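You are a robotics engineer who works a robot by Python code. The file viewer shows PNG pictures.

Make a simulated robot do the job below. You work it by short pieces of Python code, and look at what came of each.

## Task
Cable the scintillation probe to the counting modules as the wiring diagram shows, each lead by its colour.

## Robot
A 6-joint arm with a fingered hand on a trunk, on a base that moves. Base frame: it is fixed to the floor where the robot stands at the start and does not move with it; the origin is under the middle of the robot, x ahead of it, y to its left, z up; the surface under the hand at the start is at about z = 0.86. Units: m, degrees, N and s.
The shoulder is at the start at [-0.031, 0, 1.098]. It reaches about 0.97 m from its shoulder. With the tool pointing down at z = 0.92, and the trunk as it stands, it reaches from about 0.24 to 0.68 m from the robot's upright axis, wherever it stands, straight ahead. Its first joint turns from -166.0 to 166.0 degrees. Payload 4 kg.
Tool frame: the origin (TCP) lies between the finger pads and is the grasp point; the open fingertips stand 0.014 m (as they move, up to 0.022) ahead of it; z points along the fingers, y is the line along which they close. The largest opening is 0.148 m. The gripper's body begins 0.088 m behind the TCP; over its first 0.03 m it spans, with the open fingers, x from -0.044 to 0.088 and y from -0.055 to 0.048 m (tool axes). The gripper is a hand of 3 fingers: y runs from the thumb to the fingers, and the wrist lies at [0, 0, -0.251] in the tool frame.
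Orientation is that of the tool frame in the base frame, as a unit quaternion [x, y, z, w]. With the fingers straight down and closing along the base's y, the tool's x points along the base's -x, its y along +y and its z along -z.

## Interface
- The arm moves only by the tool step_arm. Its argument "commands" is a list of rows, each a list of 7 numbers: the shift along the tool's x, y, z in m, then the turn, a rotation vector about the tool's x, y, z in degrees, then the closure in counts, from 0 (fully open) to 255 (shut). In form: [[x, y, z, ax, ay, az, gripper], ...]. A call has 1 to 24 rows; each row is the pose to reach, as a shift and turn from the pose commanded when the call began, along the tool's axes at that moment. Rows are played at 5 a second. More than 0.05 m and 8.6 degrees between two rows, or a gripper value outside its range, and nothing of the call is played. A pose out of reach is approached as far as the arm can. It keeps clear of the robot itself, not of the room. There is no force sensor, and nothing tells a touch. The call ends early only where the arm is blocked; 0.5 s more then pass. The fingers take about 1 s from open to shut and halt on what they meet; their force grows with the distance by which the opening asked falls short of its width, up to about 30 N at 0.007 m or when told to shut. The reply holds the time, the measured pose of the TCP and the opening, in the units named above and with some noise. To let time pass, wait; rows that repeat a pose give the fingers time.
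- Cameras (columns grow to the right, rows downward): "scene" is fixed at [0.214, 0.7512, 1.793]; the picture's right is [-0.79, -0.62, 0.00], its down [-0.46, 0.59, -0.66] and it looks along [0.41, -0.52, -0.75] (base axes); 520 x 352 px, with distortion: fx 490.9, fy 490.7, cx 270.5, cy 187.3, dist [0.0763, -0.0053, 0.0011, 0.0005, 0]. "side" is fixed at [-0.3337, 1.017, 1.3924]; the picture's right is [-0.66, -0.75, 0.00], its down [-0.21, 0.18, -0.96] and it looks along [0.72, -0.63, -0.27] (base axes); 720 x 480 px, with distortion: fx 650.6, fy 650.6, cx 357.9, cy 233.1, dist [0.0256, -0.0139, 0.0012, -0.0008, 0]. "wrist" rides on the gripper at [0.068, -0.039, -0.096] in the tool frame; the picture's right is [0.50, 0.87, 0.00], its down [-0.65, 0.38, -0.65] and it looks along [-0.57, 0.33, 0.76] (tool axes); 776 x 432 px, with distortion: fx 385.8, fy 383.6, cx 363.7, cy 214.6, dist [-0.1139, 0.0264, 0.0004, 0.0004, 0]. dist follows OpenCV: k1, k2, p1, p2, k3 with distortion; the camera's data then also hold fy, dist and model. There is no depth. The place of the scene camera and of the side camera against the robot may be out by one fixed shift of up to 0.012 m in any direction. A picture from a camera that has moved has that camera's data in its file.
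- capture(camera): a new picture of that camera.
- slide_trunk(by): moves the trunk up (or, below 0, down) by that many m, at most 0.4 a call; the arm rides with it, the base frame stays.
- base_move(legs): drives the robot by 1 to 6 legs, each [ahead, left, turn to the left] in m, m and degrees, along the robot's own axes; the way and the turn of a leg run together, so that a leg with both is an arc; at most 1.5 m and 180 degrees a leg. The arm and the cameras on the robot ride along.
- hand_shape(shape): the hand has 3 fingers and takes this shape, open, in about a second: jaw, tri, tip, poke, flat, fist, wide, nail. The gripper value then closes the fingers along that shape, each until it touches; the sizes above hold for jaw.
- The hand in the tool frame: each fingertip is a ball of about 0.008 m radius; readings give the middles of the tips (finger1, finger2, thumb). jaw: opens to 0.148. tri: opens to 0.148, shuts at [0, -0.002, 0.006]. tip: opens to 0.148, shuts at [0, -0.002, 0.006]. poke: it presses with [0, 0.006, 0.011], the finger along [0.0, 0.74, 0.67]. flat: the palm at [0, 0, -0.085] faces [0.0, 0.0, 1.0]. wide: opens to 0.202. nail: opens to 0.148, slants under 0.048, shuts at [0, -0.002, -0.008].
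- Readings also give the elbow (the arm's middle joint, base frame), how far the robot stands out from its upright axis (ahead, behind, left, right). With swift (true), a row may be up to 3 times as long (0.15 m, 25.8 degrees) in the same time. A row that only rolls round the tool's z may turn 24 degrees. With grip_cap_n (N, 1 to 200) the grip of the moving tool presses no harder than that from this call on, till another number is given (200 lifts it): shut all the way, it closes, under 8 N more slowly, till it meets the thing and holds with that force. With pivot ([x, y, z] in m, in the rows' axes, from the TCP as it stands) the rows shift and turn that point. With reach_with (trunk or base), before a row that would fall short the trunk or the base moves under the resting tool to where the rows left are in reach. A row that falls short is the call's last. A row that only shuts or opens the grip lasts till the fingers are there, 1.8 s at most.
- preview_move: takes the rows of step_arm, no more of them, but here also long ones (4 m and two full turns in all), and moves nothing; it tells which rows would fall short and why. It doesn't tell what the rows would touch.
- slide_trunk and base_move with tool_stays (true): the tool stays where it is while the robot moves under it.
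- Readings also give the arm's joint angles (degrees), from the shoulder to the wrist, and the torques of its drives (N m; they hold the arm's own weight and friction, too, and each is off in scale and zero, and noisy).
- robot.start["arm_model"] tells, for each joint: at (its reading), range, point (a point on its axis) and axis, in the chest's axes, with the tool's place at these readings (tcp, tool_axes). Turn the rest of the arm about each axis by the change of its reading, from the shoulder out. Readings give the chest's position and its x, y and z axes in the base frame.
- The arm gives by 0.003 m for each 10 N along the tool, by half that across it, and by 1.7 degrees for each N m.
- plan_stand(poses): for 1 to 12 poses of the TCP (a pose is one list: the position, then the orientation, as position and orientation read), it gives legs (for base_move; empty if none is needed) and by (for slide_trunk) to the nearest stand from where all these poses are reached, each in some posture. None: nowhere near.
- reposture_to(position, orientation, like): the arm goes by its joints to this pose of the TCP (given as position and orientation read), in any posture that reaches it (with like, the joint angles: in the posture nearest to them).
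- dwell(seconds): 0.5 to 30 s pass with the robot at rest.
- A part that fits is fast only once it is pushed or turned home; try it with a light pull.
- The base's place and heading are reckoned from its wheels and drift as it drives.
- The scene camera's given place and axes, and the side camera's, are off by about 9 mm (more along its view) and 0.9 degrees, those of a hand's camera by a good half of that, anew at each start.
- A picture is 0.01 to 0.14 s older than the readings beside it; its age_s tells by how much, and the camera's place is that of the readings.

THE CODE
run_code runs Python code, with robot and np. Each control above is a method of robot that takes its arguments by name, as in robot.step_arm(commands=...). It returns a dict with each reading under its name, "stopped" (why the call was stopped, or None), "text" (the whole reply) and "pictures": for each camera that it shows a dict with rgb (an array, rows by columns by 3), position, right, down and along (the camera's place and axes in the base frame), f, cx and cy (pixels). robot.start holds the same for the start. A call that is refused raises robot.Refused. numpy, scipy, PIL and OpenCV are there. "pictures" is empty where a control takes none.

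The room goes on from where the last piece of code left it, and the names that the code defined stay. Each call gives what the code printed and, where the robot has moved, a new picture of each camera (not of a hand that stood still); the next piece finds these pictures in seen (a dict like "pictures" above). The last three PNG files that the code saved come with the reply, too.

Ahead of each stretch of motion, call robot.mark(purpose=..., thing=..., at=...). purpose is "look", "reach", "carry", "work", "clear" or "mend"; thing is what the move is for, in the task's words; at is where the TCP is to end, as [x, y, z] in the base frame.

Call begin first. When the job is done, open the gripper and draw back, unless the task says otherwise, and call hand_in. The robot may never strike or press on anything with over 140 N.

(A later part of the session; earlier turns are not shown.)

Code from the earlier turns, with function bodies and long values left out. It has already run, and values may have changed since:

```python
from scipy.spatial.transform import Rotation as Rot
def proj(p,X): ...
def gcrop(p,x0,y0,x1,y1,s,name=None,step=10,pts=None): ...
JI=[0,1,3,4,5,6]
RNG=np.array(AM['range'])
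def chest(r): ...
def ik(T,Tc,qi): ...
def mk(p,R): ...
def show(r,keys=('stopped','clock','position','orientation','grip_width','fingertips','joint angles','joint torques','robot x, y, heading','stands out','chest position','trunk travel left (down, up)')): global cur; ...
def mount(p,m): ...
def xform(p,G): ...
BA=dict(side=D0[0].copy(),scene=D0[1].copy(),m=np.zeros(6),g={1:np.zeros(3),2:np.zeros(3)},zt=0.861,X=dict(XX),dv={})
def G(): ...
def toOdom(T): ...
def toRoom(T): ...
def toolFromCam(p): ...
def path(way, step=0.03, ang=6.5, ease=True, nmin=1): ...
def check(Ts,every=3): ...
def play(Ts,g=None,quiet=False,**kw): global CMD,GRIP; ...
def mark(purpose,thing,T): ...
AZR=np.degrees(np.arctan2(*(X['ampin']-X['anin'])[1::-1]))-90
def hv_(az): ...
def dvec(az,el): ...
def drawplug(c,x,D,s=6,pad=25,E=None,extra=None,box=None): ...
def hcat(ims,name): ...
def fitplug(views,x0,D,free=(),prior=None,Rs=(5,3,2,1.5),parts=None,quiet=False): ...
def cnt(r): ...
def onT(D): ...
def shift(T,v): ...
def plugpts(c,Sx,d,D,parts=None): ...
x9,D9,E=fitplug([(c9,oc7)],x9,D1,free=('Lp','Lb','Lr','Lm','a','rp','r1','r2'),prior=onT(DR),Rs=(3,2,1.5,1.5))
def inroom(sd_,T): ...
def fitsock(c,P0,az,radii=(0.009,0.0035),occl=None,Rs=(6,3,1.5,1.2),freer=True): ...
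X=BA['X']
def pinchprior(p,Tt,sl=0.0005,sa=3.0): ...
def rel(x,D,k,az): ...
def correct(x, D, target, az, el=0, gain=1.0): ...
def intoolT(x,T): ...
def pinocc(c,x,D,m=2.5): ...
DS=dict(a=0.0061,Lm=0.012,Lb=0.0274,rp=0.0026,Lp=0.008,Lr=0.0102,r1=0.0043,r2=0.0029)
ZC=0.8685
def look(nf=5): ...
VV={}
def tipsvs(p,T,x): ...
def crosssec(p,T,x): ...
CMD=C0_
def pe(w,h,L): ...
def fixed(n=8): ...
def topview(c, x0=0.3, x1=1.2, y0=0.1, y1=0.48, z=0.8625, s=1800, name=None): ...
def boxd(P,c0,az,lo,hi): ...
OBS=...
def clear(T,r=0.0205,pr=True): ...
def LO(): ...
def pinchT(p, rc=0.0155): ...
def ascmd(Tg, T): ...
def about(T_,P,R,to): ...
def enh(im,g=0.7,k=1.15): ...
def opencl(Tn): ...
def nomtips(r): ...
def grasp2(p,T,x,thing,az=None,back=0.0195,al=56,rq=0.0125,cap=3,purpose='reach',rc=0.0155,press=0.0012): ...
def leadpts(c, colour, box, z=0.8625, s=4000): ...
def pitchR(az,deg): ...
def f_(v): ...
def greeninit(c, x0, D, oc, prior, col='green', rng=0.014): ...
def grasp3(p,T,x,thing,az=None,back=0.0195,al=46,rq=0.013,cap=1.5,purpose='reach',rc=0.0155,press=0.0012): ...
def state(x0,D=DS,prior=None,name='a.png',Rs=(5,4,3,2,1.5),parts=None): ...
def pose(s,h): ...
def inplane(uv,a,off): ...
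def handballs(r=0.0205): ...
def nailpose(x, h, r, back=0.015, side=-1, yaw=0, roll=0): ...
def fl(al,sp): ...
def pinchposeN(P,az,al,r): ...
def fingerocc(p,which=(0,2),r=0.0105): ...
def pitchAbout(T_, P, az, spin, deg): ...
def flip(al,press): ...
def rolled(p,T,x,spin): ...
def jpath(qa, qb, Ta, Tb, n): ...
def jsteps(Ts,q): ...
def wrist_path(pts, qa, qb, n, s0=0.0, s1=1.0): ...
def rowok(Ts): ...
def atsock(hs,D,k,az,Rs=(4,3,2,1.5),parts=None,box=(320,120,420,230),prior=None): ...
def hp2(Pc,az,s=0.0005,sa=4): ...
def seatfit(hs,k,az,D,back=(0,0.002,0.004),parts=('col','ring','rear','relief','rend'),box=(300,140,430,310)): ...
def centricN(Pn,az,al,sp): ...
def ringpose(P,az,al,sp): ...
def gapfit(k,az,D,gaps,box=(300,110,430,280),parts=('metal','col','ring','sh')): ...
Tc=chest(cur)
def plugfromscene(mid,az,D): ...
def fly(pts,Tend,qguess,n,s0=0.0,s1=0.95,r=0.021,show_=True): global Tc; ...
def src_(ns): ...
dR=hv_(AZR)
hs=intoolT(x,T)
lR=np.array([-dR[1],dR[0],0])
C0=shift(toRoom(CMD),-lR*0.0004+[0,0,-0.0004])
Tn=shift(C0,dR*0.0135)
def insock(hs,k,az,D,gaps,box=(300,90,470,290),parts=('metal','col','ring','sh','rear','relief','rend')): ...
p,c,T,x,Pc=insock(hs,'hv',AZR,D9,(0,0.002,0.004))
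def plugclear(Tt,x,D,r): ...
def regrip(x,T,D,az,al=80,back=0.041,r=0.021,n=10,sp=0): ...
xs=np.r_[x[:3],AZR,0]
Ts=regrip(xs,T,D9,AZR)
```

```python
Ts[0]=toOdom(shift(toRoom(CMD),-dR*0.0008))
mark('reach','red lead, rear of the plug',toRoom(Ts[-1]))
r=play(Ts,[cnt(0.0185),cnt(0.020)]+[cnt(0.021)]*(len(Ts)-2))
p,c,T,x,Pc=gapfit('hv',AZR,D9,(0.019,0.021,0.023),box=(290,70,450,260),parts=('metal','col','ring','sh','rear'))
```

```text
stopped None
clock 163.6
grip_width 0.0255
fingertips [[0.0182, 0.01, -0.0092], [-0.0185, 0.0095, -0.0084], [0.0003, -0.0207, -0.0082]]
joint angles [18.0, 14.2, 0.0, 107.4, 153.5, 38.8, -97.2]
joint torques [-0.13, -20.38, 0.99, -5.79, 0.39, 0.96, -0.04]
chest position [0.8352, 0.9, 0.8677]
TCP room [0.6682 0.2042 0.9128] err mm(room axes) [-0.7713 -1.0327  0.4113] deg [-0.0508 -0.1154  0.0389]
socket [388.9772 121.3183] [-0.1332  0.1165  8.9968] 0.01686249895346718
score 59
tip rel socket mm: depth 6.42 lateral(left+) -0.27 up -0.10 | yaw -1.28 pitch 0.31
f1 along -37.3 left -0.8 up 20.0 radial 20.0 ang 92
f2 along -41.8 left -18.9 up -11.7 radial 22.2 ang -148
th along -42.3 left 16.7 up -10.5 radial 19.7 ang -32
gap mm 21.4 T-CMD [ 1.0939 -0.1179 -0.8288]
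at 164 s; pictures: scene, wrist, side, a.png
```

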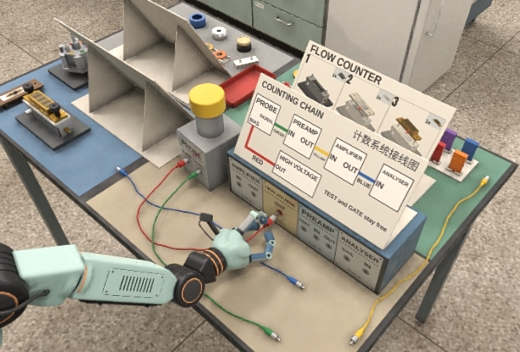

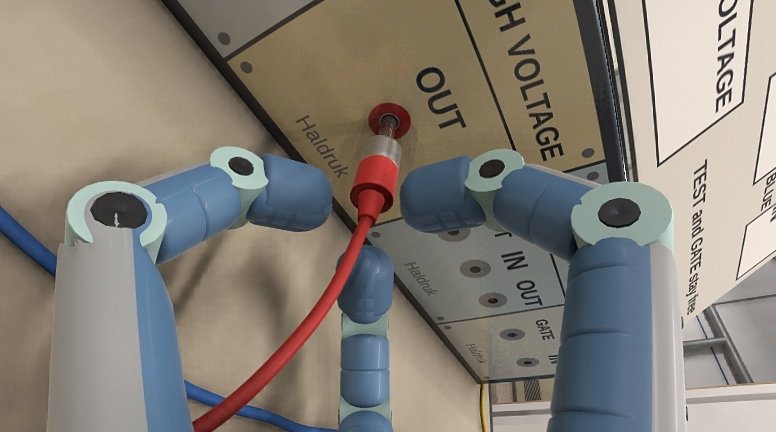

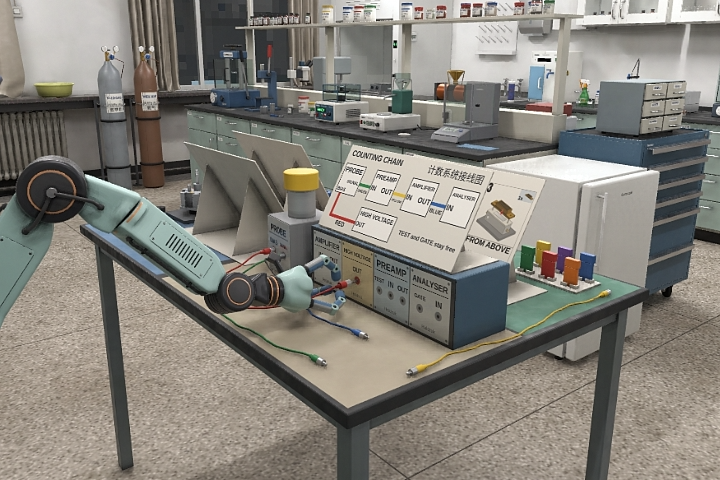

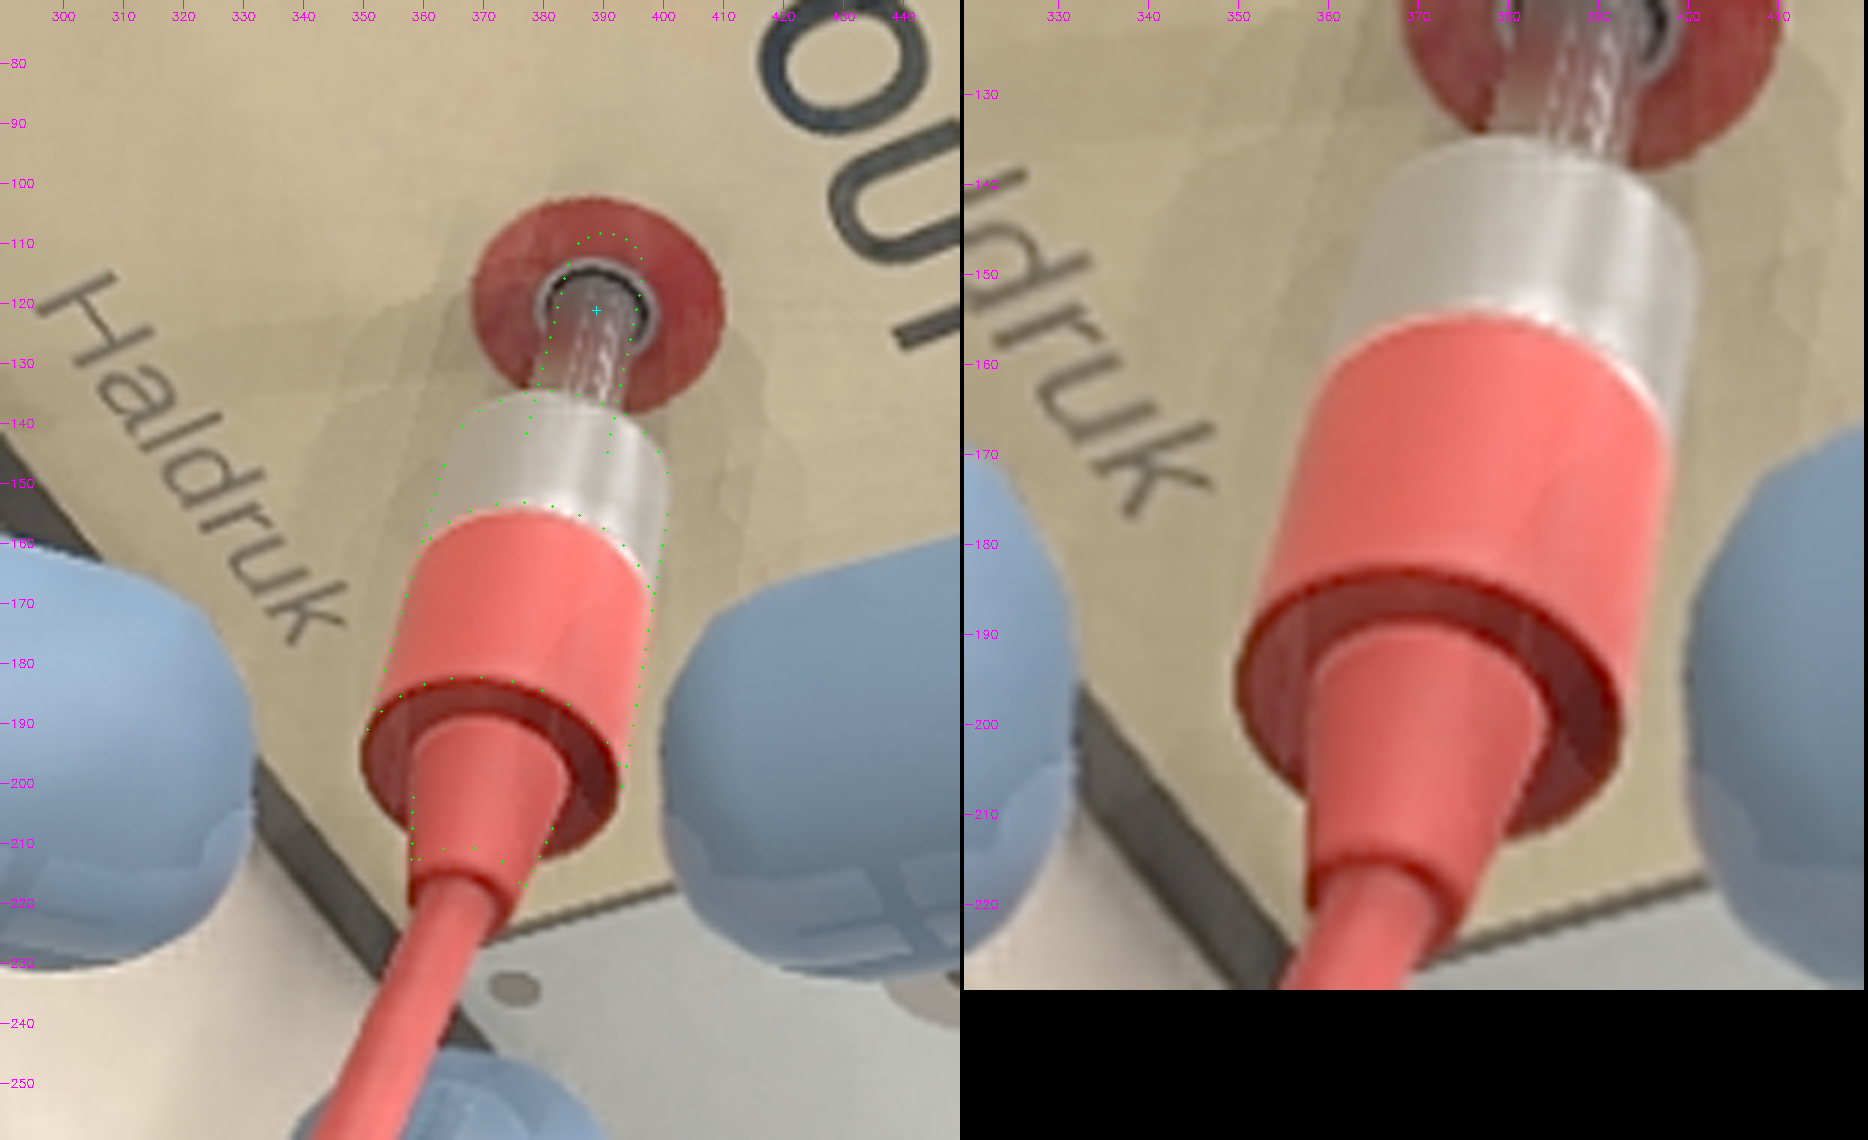

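```python
C0=shift(toRoom(CMD),[0,0,0.0007]-lR*0.0002)
Tn=shift(C0,dR*0.028)
mark('work','red lead, plug into HIGH VOLTAGE OUT',Tn)
ss=(0,0.0005,0.002,0.006,0.011,0.016,0.021,0.025,0.028)
r=play([toOdom(shift(C0,dR*s)) for s in ss],[cnt(0.014),cnt(0.0085)]+[cnt(0.0085)]*(len(ss)-2),grip_cap_n=10)
p,c,T,x,Pc=gapfit('hv',AZR,D9,(0.0,0.0015,0.003,0.005),box=(300,110,430,280),parts=('metal','col','ring','sh'))
```

```text
stopped None
clock 166.8
grip_width 0.0013
fingertips [[0.0078, 0.0037, -0.0085], [-0.0075, 0.0051, -0.0083], [0.0003, -0.0086, -0.0082]]
joint angles [17.2, 16.8, 0.0, 102.5, 153.5, 36.5, -96.6]
joint torques [-3.05, -18.78, 1.09, -9.41, 0.48, 1.36, -0.09]
chest position [0.8357, 0.9013, 0.8671]
TCP room [0.6672 0.1819 0.9152] err mm(room axes) [0.091  4.6186 2.1113] deg [-0.0834 -0.0165  0.0136]
socket [376.5659 150.3283] [-0.1219  0.261   8.9975] 0.13636595534048226
score 42
tip rel socket mm: depth 25.53 lateral(left+) 0.36 up 0.63 | yaw 1.04 pitch -0.08
f1 along -37.6 left 0.6 up 9.3 radial 9.3 ang 86
f2 along -39.7 left -8.2 up -3.1 radial 8.8 ang -159
th along -39.3 left 7.6 up -3.2 radial 8.2 ang -23
gap mm 2.3 T-CMD [0.9799 7.5207 1.1606]
at 167 s; pictures: scene, wrist, side, a.png
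```

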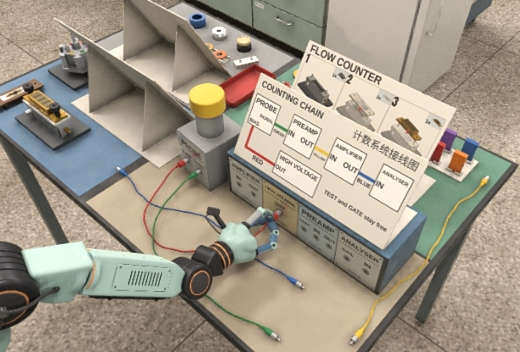

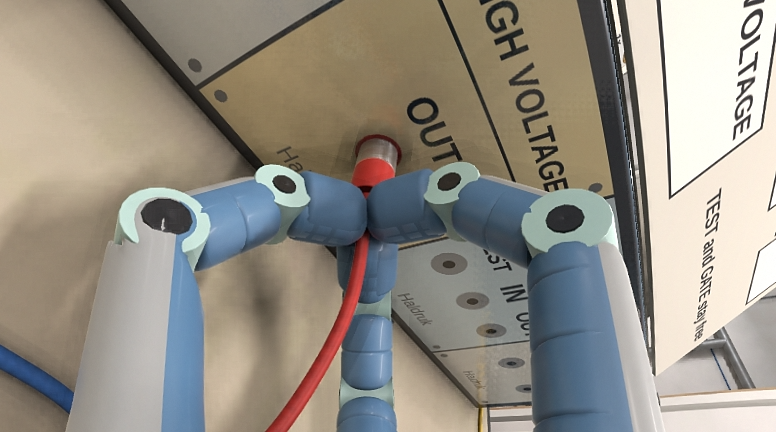

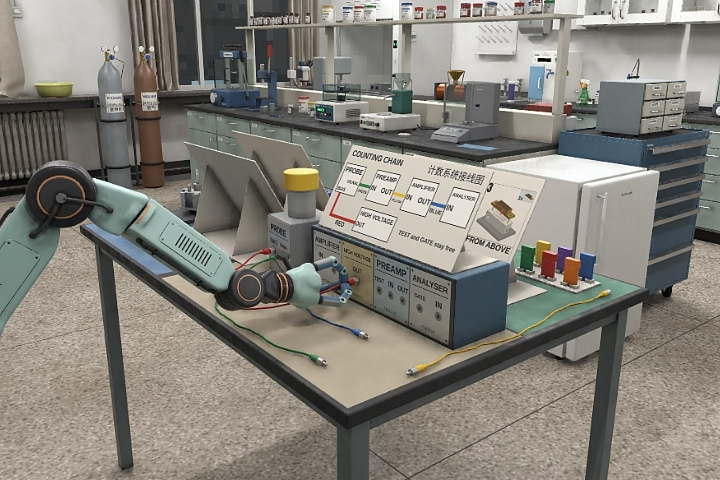

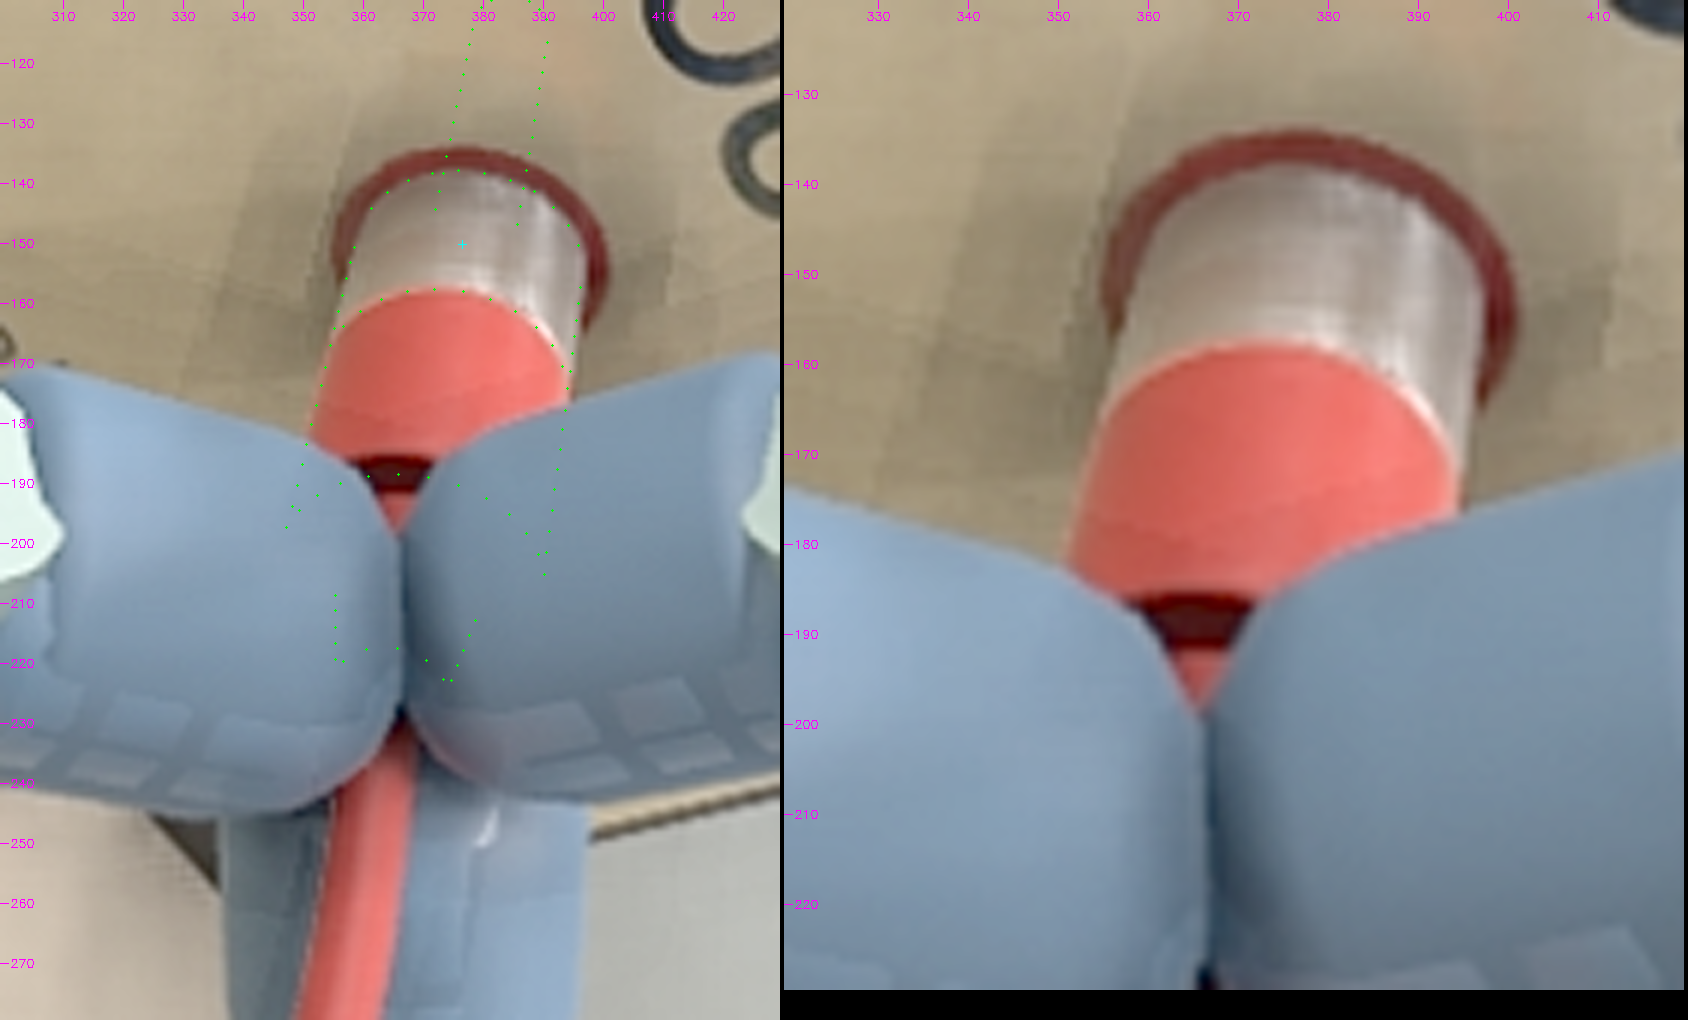

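```python
cprev=c
Tn=shift(toRoom(CMD),dR*0.003-np.array([0,0,0.0006]))
r=play([toOdom(Tn)])
p,c,T,x,Pc=gapfit('hv',AZR,D9,(0.0,0.001,0.002),box=(300,110,430,280),parts=('metal','col','ring','sh'))
hcat([gcrop(enh(cprev['rgb'],0.6,1.2),340,120,420,200,10),gcrop(enh(c['rgb'],0.6,1.2),340,120,420,200,10)],'b.png')
```

```text
stopped None
clock 167.3
grip_width 0.0028
fingertips [[0.0078, 0.0037, -0.0085], [-0.0075, 0.0051, -0.0083], [-0.0003, -0.0091, -0.0093]]
joint angles [17.2, 17.0, 0.0, 102.2, 153.4, 36.5, -96.6]
joint torques [-2.54, -17.85, 1.02, -9.49, 0.59, 1.11, -0.06]
chest position [0.8354, 0.9023, 0.8675]
TCP room [0.6669 0.1814 0.9152] err mm(room axes) [0.0007 7.0981 2.7113] deg [ 0.0637  0.0895 -0.0422]
socket [374.071  155.4828] [-1.7919 -1.5265  8.9996] 0.11984464964223229
score 42
tip rel socket mm: depth 28.49 lateral(left+) 0.66 up 1.47 | yaw 1.61 pitch 0.65
f1 along -39.9 left 2.5 up 11.1 radial 11.4 ang 77
f2 along -42.2 left -6.3 up -1.3 radial 6.4 ang -169
th along -42.9 left 9.6 up -2.0 radial 9.8 ang -12
gap mm -0.7 T-CMD [ 0.9051 10.0015  1.7822]
at 167 s; pictures: scene, wrist, side, a.png, b.png
```

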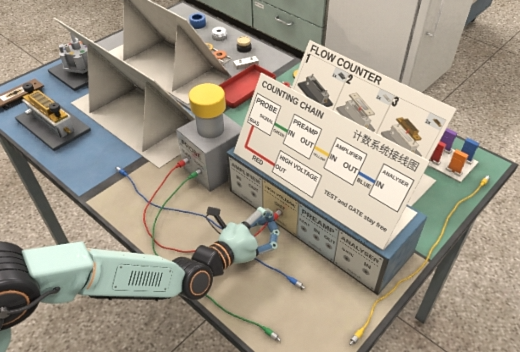

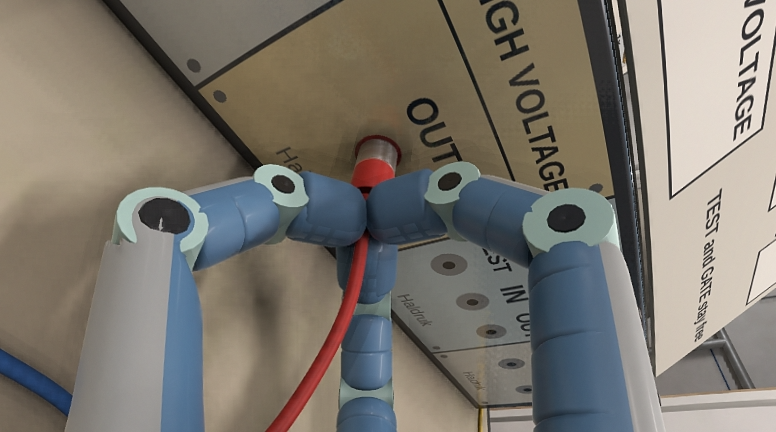

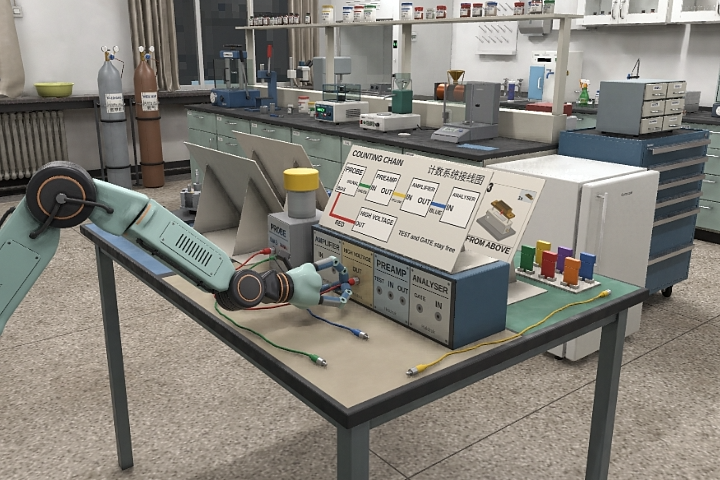

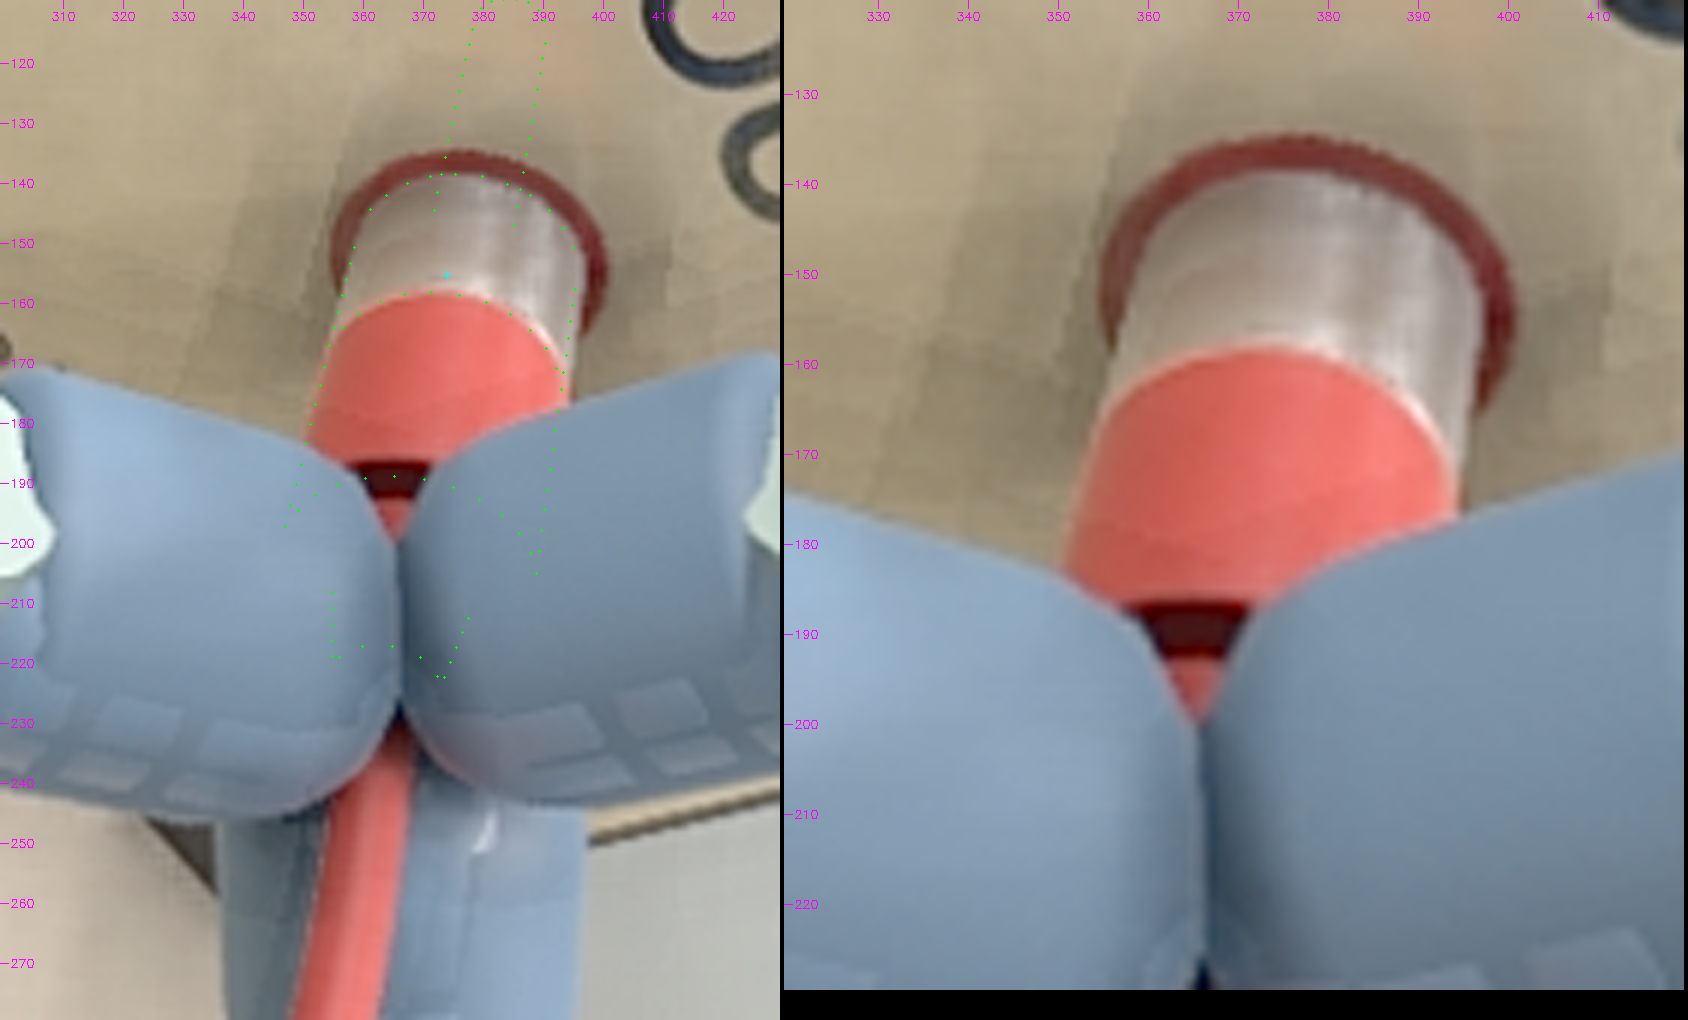

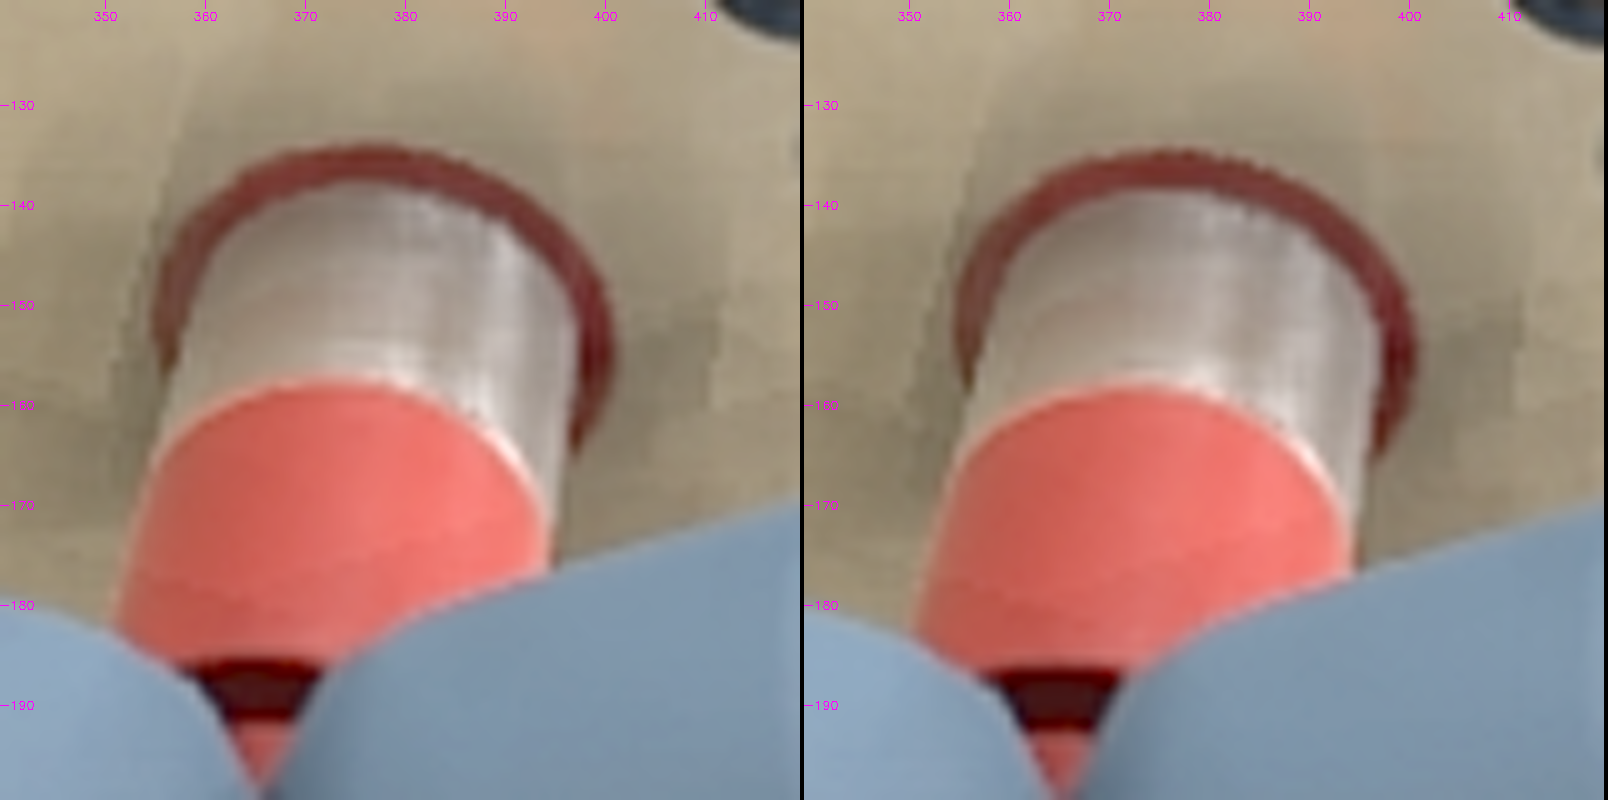

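```python
OBS['rednear']=((0.667,0.1518),-3.5,(-0.0075,0,0.906),(0.0075,0.045,0.922))
ks=list(VV.keys());print(ks[-22:])
for k in ks[-22:]:
    print(k,np.round(toRoom(toolFromCam(VV[k]['p']))[:3,3],4))
```

```text
['w106', 'w107', 'w108', 'w109', 'w110', 'w111', 'w112', 'w113', 'w114', 'w115', 'w116', 'w117', 'w118', 'w119', 'w120', 'w121', 'w122', 'w123', 'w124', 'w125', 'w126', 'w127']
w106 [0.9123 0.2112 0.9154]
w107 [0.9123 0.2112 0.9154]
w108 [0.5441 0.312  0.8834]
w109 [0.5441 0.312  0.8834]
w110 [0.5441 0.312  0.8834]
w111 [0.5441 0.312  0.8834]
w112 [0.544  0.3085 0.867 ]
w113 [0.544  0.3085 0.867 ]
w114 [0.5447 0.3083 0.8941]
w115 [0.5447 0.3083 0.8941]
w116 [0.6701 0.2027 0.9121]
w117 [0.6701 0.2027 0.9121]
w118 [0.6683 0.1951 0.9139]
w119 [0.6683 0.1951 0.9139]
w120 [0.668  0.183  0.9149]
w121 [0.668  0.183  0.9149]
w122 [0.6701 0.2051 0.9116]
w123 [0.6701 0.2051 0.9116]
w124 [0.6681 0.1848 0.9142]
w125 [0.6681 0.1848 0.9142]
w126 [0.6678 0.1843 0.9143]
w127 [0.6678 0.1843 0.9143]
at 167 s; pictures: none, as the robot has not moved
```

```python
def oldview(k):
    p=VV[k]['p'];c=xform(mount(p,BA['m']),G());return p,c,toRoom(toolFromCam(p))
ims=[]
for k in ('w111','w115'):
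    p_,c_,T_=oldview(k);oc=fingerocc(p_)
    x0=greeninit(c_,plugfromscene((0.538,0.254),180,DS),DS,oc,None,col='blue')
    xb,_,E=fitplug([(c_,oc)],x0,DS,prior=onT(DS),Rs=(4,3,2,1.5));ims.append(drawplug(c_,xb,DS,5,pad=15))
x0=greeninit(c_,plugfromscene((0.508,0.382),180,DS),DS,oc,None,col='green')
xg,_,E=fitplug([(c_,oc)],x0,DS,prior=onT(DS),Rs=(4,3,2,1.5));ims.append(drawplug(c_,xg,DS,5,pad=15))
hcat(ims,'a.png')
CS,CC=fixed();topview(CC,name='t.png')
for nm,xx in (('blue',xb),('green',xg)): print(nm,proj(CC,[xx[:3]-dvec(xx[3],0)*0.012]))
```

```text
init score 24.4
fit [0.5237 0.2578 0.8647] [181.08  -0.02] {} n 97 med 0.29 sd [0.05 0.03 0.15] [0.08 0.24]
init score 23.6
fit [0.5237 0.2574 0.865 ] [181.12  -0.14] {} n 95 med 0.28 sd [0.06 0.04 0.17] [0.1  0.24]
init score 26.5
fit [0.4923 0.3848 0.8662] [179.5   -0.14] {} n 42 med 0.12 sd [0.15 0.45 0.29] [0.63 0.29]
blue [[296.2032 283.5074]]
green [[271.4897 334.4436]]
at 167 s; pictures: t.png
```

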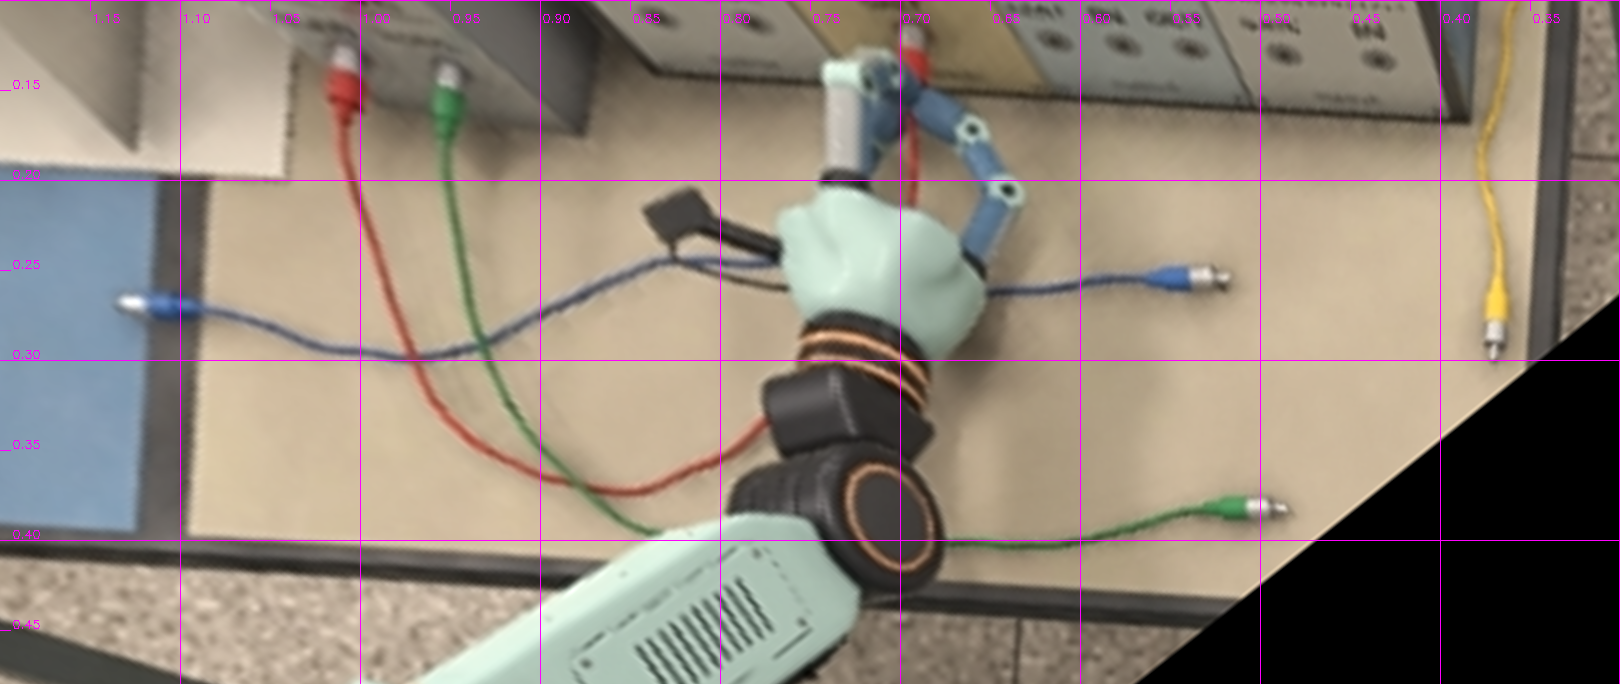

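```python
def hoverN(xp,back=0.0303,al=34,h=0.016,az=None,r=0.0235):
    az=xp[3] if az is None else az;P=xp[:3]-dvec(xp[3],0)*back;P[2]=ZC+h;return pinchposeN(P,az,al,r)
def curve(pts,Ra,Rb,n,s0=0.0,s1=1.0):
    from scipy.interpolate import PchipInterpolator
    pts=np.array(pts);L=np.r_[0,np.cumsum(np.linalg.norm(np.diff(pts,axis=0),axis=1))];sp=PchipInterpolator(L/L[-1],pts)
    wv=np.ones(n);wv[0]=wv[-1]=0.5;S_=np.cumsum(wv)/wv.sum();rv=Rot.from_matrix(Rb@Ra.T).as_rotvec()
    return [toOdom(mk(sp(s),Rot.from_rotvec(rv*np.clip((s-s0)/(s1-s0),0,1)).as_matrix()@Ra)) for s in S_]
def review(Ts,r=0.021,every=1):
    q=np.array(cur['joint angles'],float);Tc_=chest(cur)
    for i,t in enumerate(Ts):
        q,e=ik(t,Tc_,q);tr=toRoom(t)
        if i%every==0 or i==len(Ts)-1:
            print(i,np.round(tr[:3,3],3),np.round(q[JI]),round(e,1),'LIM' if ((q<RNG[:,0]-1e-6)|(q>RNG[:,1]+1e-6)).any() else '',end=' ');clear(tr,r)
    rowok(Ts)
xb[3]=181.1
Th=hoverN(xb);C0=toRoom(CMD)
rel_=[toOdom(shift(C0,-dR*0.006+[0,0,0.0006])),toOdom(shift(C0,-dR*0.010+[0,0,0.001])),toOdom(shift(C0,-dR*0.018+[0,0,0.004]))]
P1=C0[:3,3]-dR*0.018+[0,0,0.004]
pts=[P1,P1-dR*0.018+[0,0,0.028],[0.635,0.245,0.962],[0.570,0.258,0.945],Th[:3,3]+[0.003,0,0.02],Th[:3,3]]
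Ts=rel_+curve(pts,C0[:3,:3],Th[:3,:3],17,0.05,0.92)
review(Ts)
```

```text
0 [0.667 0.18  0.913] [ 17.  17. 102. 153.  36. -97.] 0.0  {'table': (21.2, 22.4), 'rednear': (0.9, 77.3)}
1 [0.668 0.184 0.913] [ 17.  17. 103. 153.  37. -97.] 0.0  {'table': (21.6, 22.8), 'rednear': (0.8, 80.9)}
2 [0.668 0.192 0.916] [ 17.  16. 104. 153.  37. -97.] 0.0  {'table': (24.6, 25.8), 'rednear': (2.0, 89.0)}
3 [0.669 0.196 0.924] [ 18.  15. 105. 153.  37. -96.] 0.0  {'rednear': (4.4, 93.2)}
4 [0.669 0.203 0.936] [ 16.  12. 106. 159.  31. -98.] 0.0  {'rednear': (10.8, 100.5)}
5 [0.669 0.211 0.945] [  13.    9.  106.  172.   23. -106.] 0.0 LIM {'rednear': (20.6, 108.4)}
6 [0.664 0.221 0.952] [  12.    7.  105.  192.   18. -122.] 0.0 LIM {}
7 [0.654 0.232 0.958] [  11.    5.  104.  221.   14. -147.] 0.0 LIM {}
8 [0.642 0.241 0.961] [  10.    5.  101.  256.   15. -177.] 0.0 LIM {}
9 [0.631 0.247 0.962] [   9.    5.   98.  281.   19. -199.] 0.0 LIM {}
10 [0.617 0.251 0.96 ] [   9.    7.   94.  296.   25. -210.] 0.0 LIM {}
11 [0.603 0.254 0.957] [   9.    9.   89.  306.   32. -216.] 0.0 LIM {}
12 [0.588 0.256 0.953] [  10.   12.   83.  313.   39. -220.] 0.0 LIM {}
13 [0.576 0.258 0.948] [  11.   15.   76.  318.   46. -222.] 0.0 LIM {}
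14 [0.565 0.258 0.942] [  11.   19.   69.  322.   54. -223.] 0.0 LIM {}
15 [0.556 0.258 0.931] [  12.   24.   60.  325.   63. -224.] 0.0 LIM {}
16 [0.548 0.258 0.918] [  12.   30.   51.  328.   71. -224.] 0.0 LIM {}
17 [0.543 0.258 0.905] [  13.   37.   38.  330.   81. -224.] 0.0 LIM {'rack': (44.2, 16.7), 'card': (74.2, 19.3)}
18 [0.54  0.258 0.892] [  13.   39.   37.  330.   82. -223.] 0.0 LIM {'rack': (42.7, 12.4), 'card': (77.9, 17.4), 'table': (23.8, 79.6)}
19 [0.54  0.258 0.884] [  13.   39.   39.  330.   80. -223.] 0.0 LIM {'rack': (42.6, 12.4), 'card': (81.4, 18.1), 'table': (16.7, 72.5)}
max turn 6.8 max step 0.016 rows 20
at 167 s; pictures: none, as the robot has not moved
```

```python
def fly2(Tstart,pts,Tend,qguess,n,s0=0.0,s1=0.95,qstart=None):
    global Tc
    Tc=chest(cur);qa,_=ik(toOdom(Tstart),Tc,np.array(cur['joint angles'],float) if qstart is None else qstart);qb,e=ik(toOdom(Tend),Tc,np.array(qguess,float));assert e<0.5,e
    Ts,Q=wrist_path([Tstart[:3,3]]+list(pts)+[Tend[:3,3]],qa,qb,n,s0,s1);Ts[-1]=toOdom(Tend);return Ts,Q
def reviewQ(Ts,Q,r=0.021):
    for t,q in zip(Ts,Q):
        tr=toRoom(t);z=tr[:3,2];print(np.round(tr[:3,3],3),np.round(q[JI]),'az %.0f al %.0f'%(np.degrees(np.arctan2(z[1],z[0])),np.degrees(np.arccos(-z[2]))),'LIM' if ((q<RNG[:,0]-1e-6)|(q>RNG[:,1]+1e-6)).any() else '',end=' ');clear(tr,r)
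T2,Q=fly2(toRoom(rel_[-1]),[P1-dR*0.018+[0,0,0.028],[0.635,0.245,0.962],[0.570,0.260,0.945],Th[:3,3]+[0.003,0,0.02]],Th,[13,39,0,39,150,-80,-43],17,0.05,0.95)
reviewQ(T2,Q);Ts=rel_+T2;rowok(Ts)
```

```text
[0.669 0.195 0.923] [ 18.  15. 105. 153.  37. -97.] az -94 al 80  {'rednear': (4.1, 92.7)}
[0.669 0.203 0.936] [ 17.  12. 105. 153.  32. -94.] az -95 al 78  {'rednear': (10.8, 100.6)}
[0.669 0.211 0.945] [ 16.   9. 105. 153.  23. -90.] az -98 al 74  {'rednear': (21.5, 109.7)}
[0.664 0.221 0.952] [ 16.   7. 104. 153.  15. -87.] az -101 al 70  {}
[0.654 0.232 0.958] [ 15.   5. 102. 152.   7. -83.] az -105 al 66  {}
[0.642 0.241 0.961] [ 15.   4. 100. 152.  -1. -79.] az -109 al 62  {}
[0.631 0.247 0.962] [ 15.   4.  97. 152.  -9. -75.] az -114 al 58  {}
[0.617 0.251 0.96 ] [ 15.   6.  93. 152. -18. -71.] az -119 al 54  {}
[0.603 0.255 0.957] [ 14.   8.  88. 152. -26. -68.] az -125 al 50  {}
[0.588 0.258 0.953] [ 14.  10.  83. 151. -34. -64.] az -131 al 46  {}
[0.576 0.26  0.948] [ 14.  13.  77. 151. -42. -60.] az -138 al 43  {}
[0.565 0.26  0.942] [ 14.  17.  70. 151. -50. -56.] az -146 al 40  {}
[0.556 0.259 0.931] [ 14.  22.  63. 151. -59. -53.] az -154 al 38  {}
[0.548 0.258 0.918] [ 13.  28.  55. 150. -67. -49.] az -163 al 36  {}
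[0.543 0.258 0.905] [ 13.  33.  45. 150. -75. -45.] az -172 al 35  {'rack': (48.0, 20.6), 'card': (78.6, 23.2)}
[0.54  0.258 0.891] [ 13.  38.  39. 150. -80. -43.] az -178 al 34  {'rack': (42.9, 13.4), 'card': (78.7, 18.4), 'table': (23.0, 78.7)}
[0.54  0.258 0.884] [ 13.  38.  39. 150. -80. -43.] az -179 al 34  {'rack': (42.6, 12.4), 'card': (81.4, 18.1), 'table': (16.7, 72.5)}
max turn 7.5 max step 0.016 rows 20
at 167 s; pictures: none, as the robot has not moved
```

```python
mark('clear','red lead',toRoom(Ts[4]))
r=play(Ts[:5],[cnt(0.0085),cnt(0.018),cnt(0.022),cnt(0.0235),cnt(0.0235)],quiet=True)
mark('reach','blue lead, near plug',Th)
r=play(Ts[5:])
p,c,T=look(4);oc=fingerocc(p)
x0=greeninit(c,xb,DS,oc,None,col='blue',rng=0.008)
p,c,T,x=state(x0,DS,prior=onT(DS),Rs=(3,2,1.5))
```

```text
TCP room [0.6691 0.2017 0.9374] err mm(room axes) [ 0.1154 -1.081   1.5377] deg [-0.0106  0.1646  0.1662]
stopped None
clock 172.2
grip_width 0.0303
fingertips [[0.0194, 0.0116, -0.008], [-0.02, 0.0124, -0.0085], [0.0003, -0.0234, -0.0079]]
joint angles [13.3, 37.3, 0.0, 40.9, 150.2, -79.5, -42.0]
joint torques [-0.64, -27.21, 0.99, -6.24, -0.5, 0.22, -0.04]
chest position [0.8358, 0.9003, 0.8667]
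TCP room [0.5393 0.2578 0.883 ] err mm(room axes) [-0.4772  0.0494 -1.4382] deg [0.1252 0.0016 0.0986]
init score 18.7
fit [0.5221 0.2559 0.8661] [182.11  -0.01] {} n 54 med 0.26 sd [0.09 0.14 0.24] [0.25 0.29]
pinch along -33.8 lat -2.6 height over contact 14.1 (each [14.3 13.8]) spread 41.2
f1 along -5.6 left -3.4 up 35.2 radial 35.4 ang 96
f2 along -34.2 left -23.2 up 16.7 radial 28.6 ang 144
th along -33.4 left 17.9 up 16.3 radial 24.2 ang 42
T-CMD [ 2.0822  1.6102 -2.3969]
at 172 s; pictures: scene, wrist, side, a.png
```

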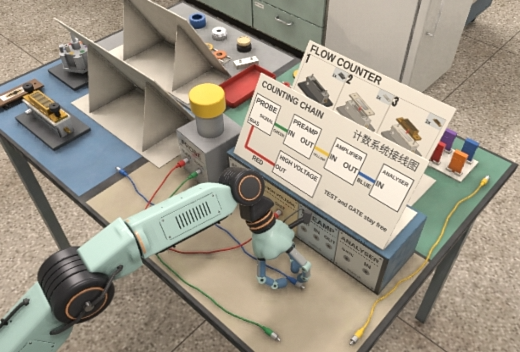

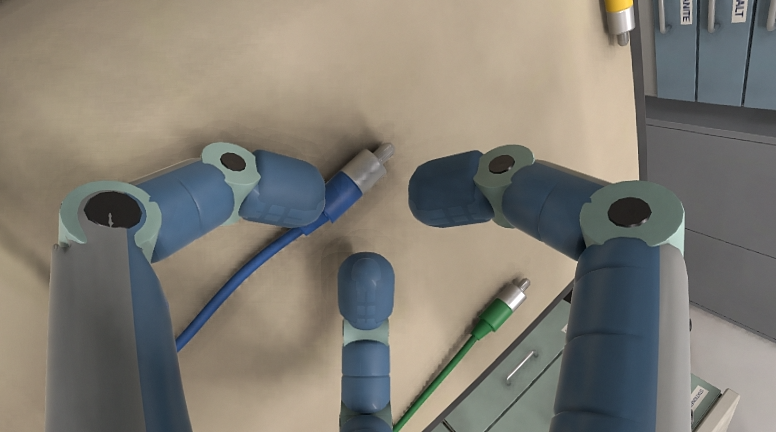

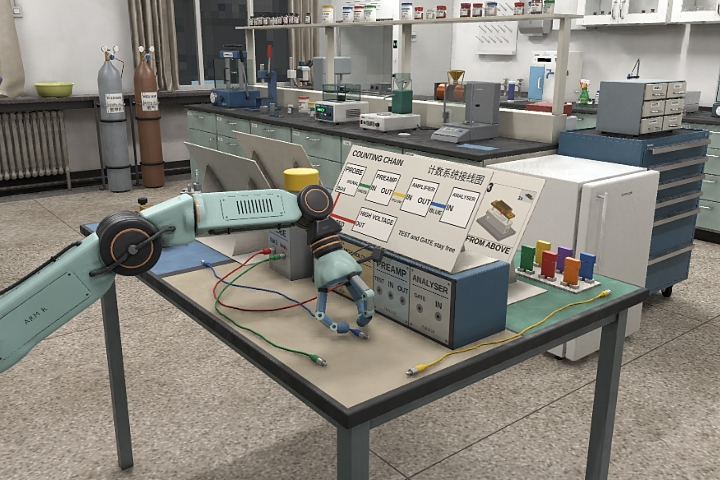

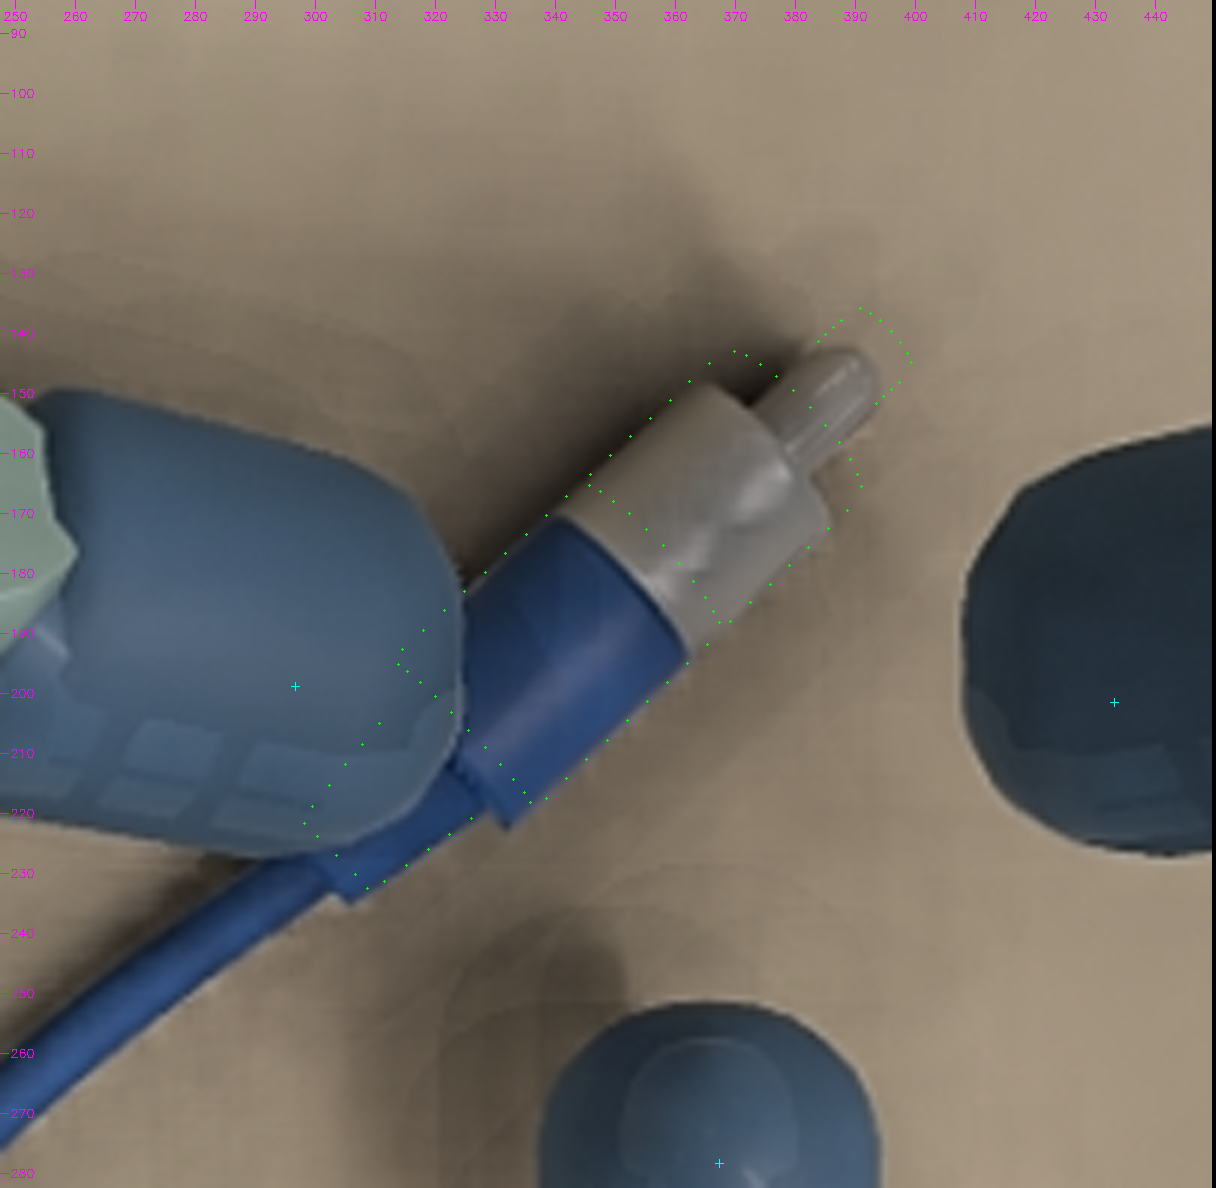

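```python
oc=fingerocc(p)
x0=x.copy();x0[:3]-=dvec(x[3],0)*0.0035
x,DB,E=fitplug([(c,oc)],x0,DS,free=('Lr',),prior=lambda v:[(v[2]-0.8655)/0.001,v[4]/0.3],Rs=(3,2,1.5))
tipsvs(p,T,x);crosssec(p,T,x)
hcat([drawplug(c,x,DB,6,pad=30)],'a.png')
for k in ('w111','w115'):
    p_,c_,T_=oldview(k);fitplug([(c_,fingerocc(p_))],xb,DS,free=('Lr','Lb','a','Lp','Lm'),prior=lambda v:[(v[2]-0.8655)/0.001,v[4]/0.3],Rs=(3,2,1.5))
```

```text
fit [0.5242 0.2572 0.8645] [181.06   0.02] {'Lr': 10.26} n 83 med 0.13 sd [0.09 0.16 0.27] [0.21 0.26]
pinch along -31.6 lat -2.0 height over contact 14.1 (each [14.3 13.8]) spread 41.2
f1 along -3.3 left -2.3 up 36.8 radial 36.8 ang 94
f2 along -31.6 left -22.6 up 18.3 radial 29.1 ang 141
th along -31.5 left 18.5 up 17.8 radial 25.7 ang 44
fit [0.525  0.2574 0.867 ] [181.11  -0.12] {'Lr': 9.86, 'Lb': 26.19, 'a': 6.01, 'Lp': 8.45, 'Lm': 11.49} n 103 med 0.11 sd [0.26 0.1  0.73] [0.08 0.28]
fit [0.5247 0.2571 0.8671] [181.08  -0.18] {'Lr': 9.87, 'Lb': 26.48, 'a': 6.01, 'Lp': 8.39, 'Lm': 11.7} n 105 med 0.12 sd [0.27 0.12 0.78] [0.09 0.29]
at 172 s; pictures: a.png
```

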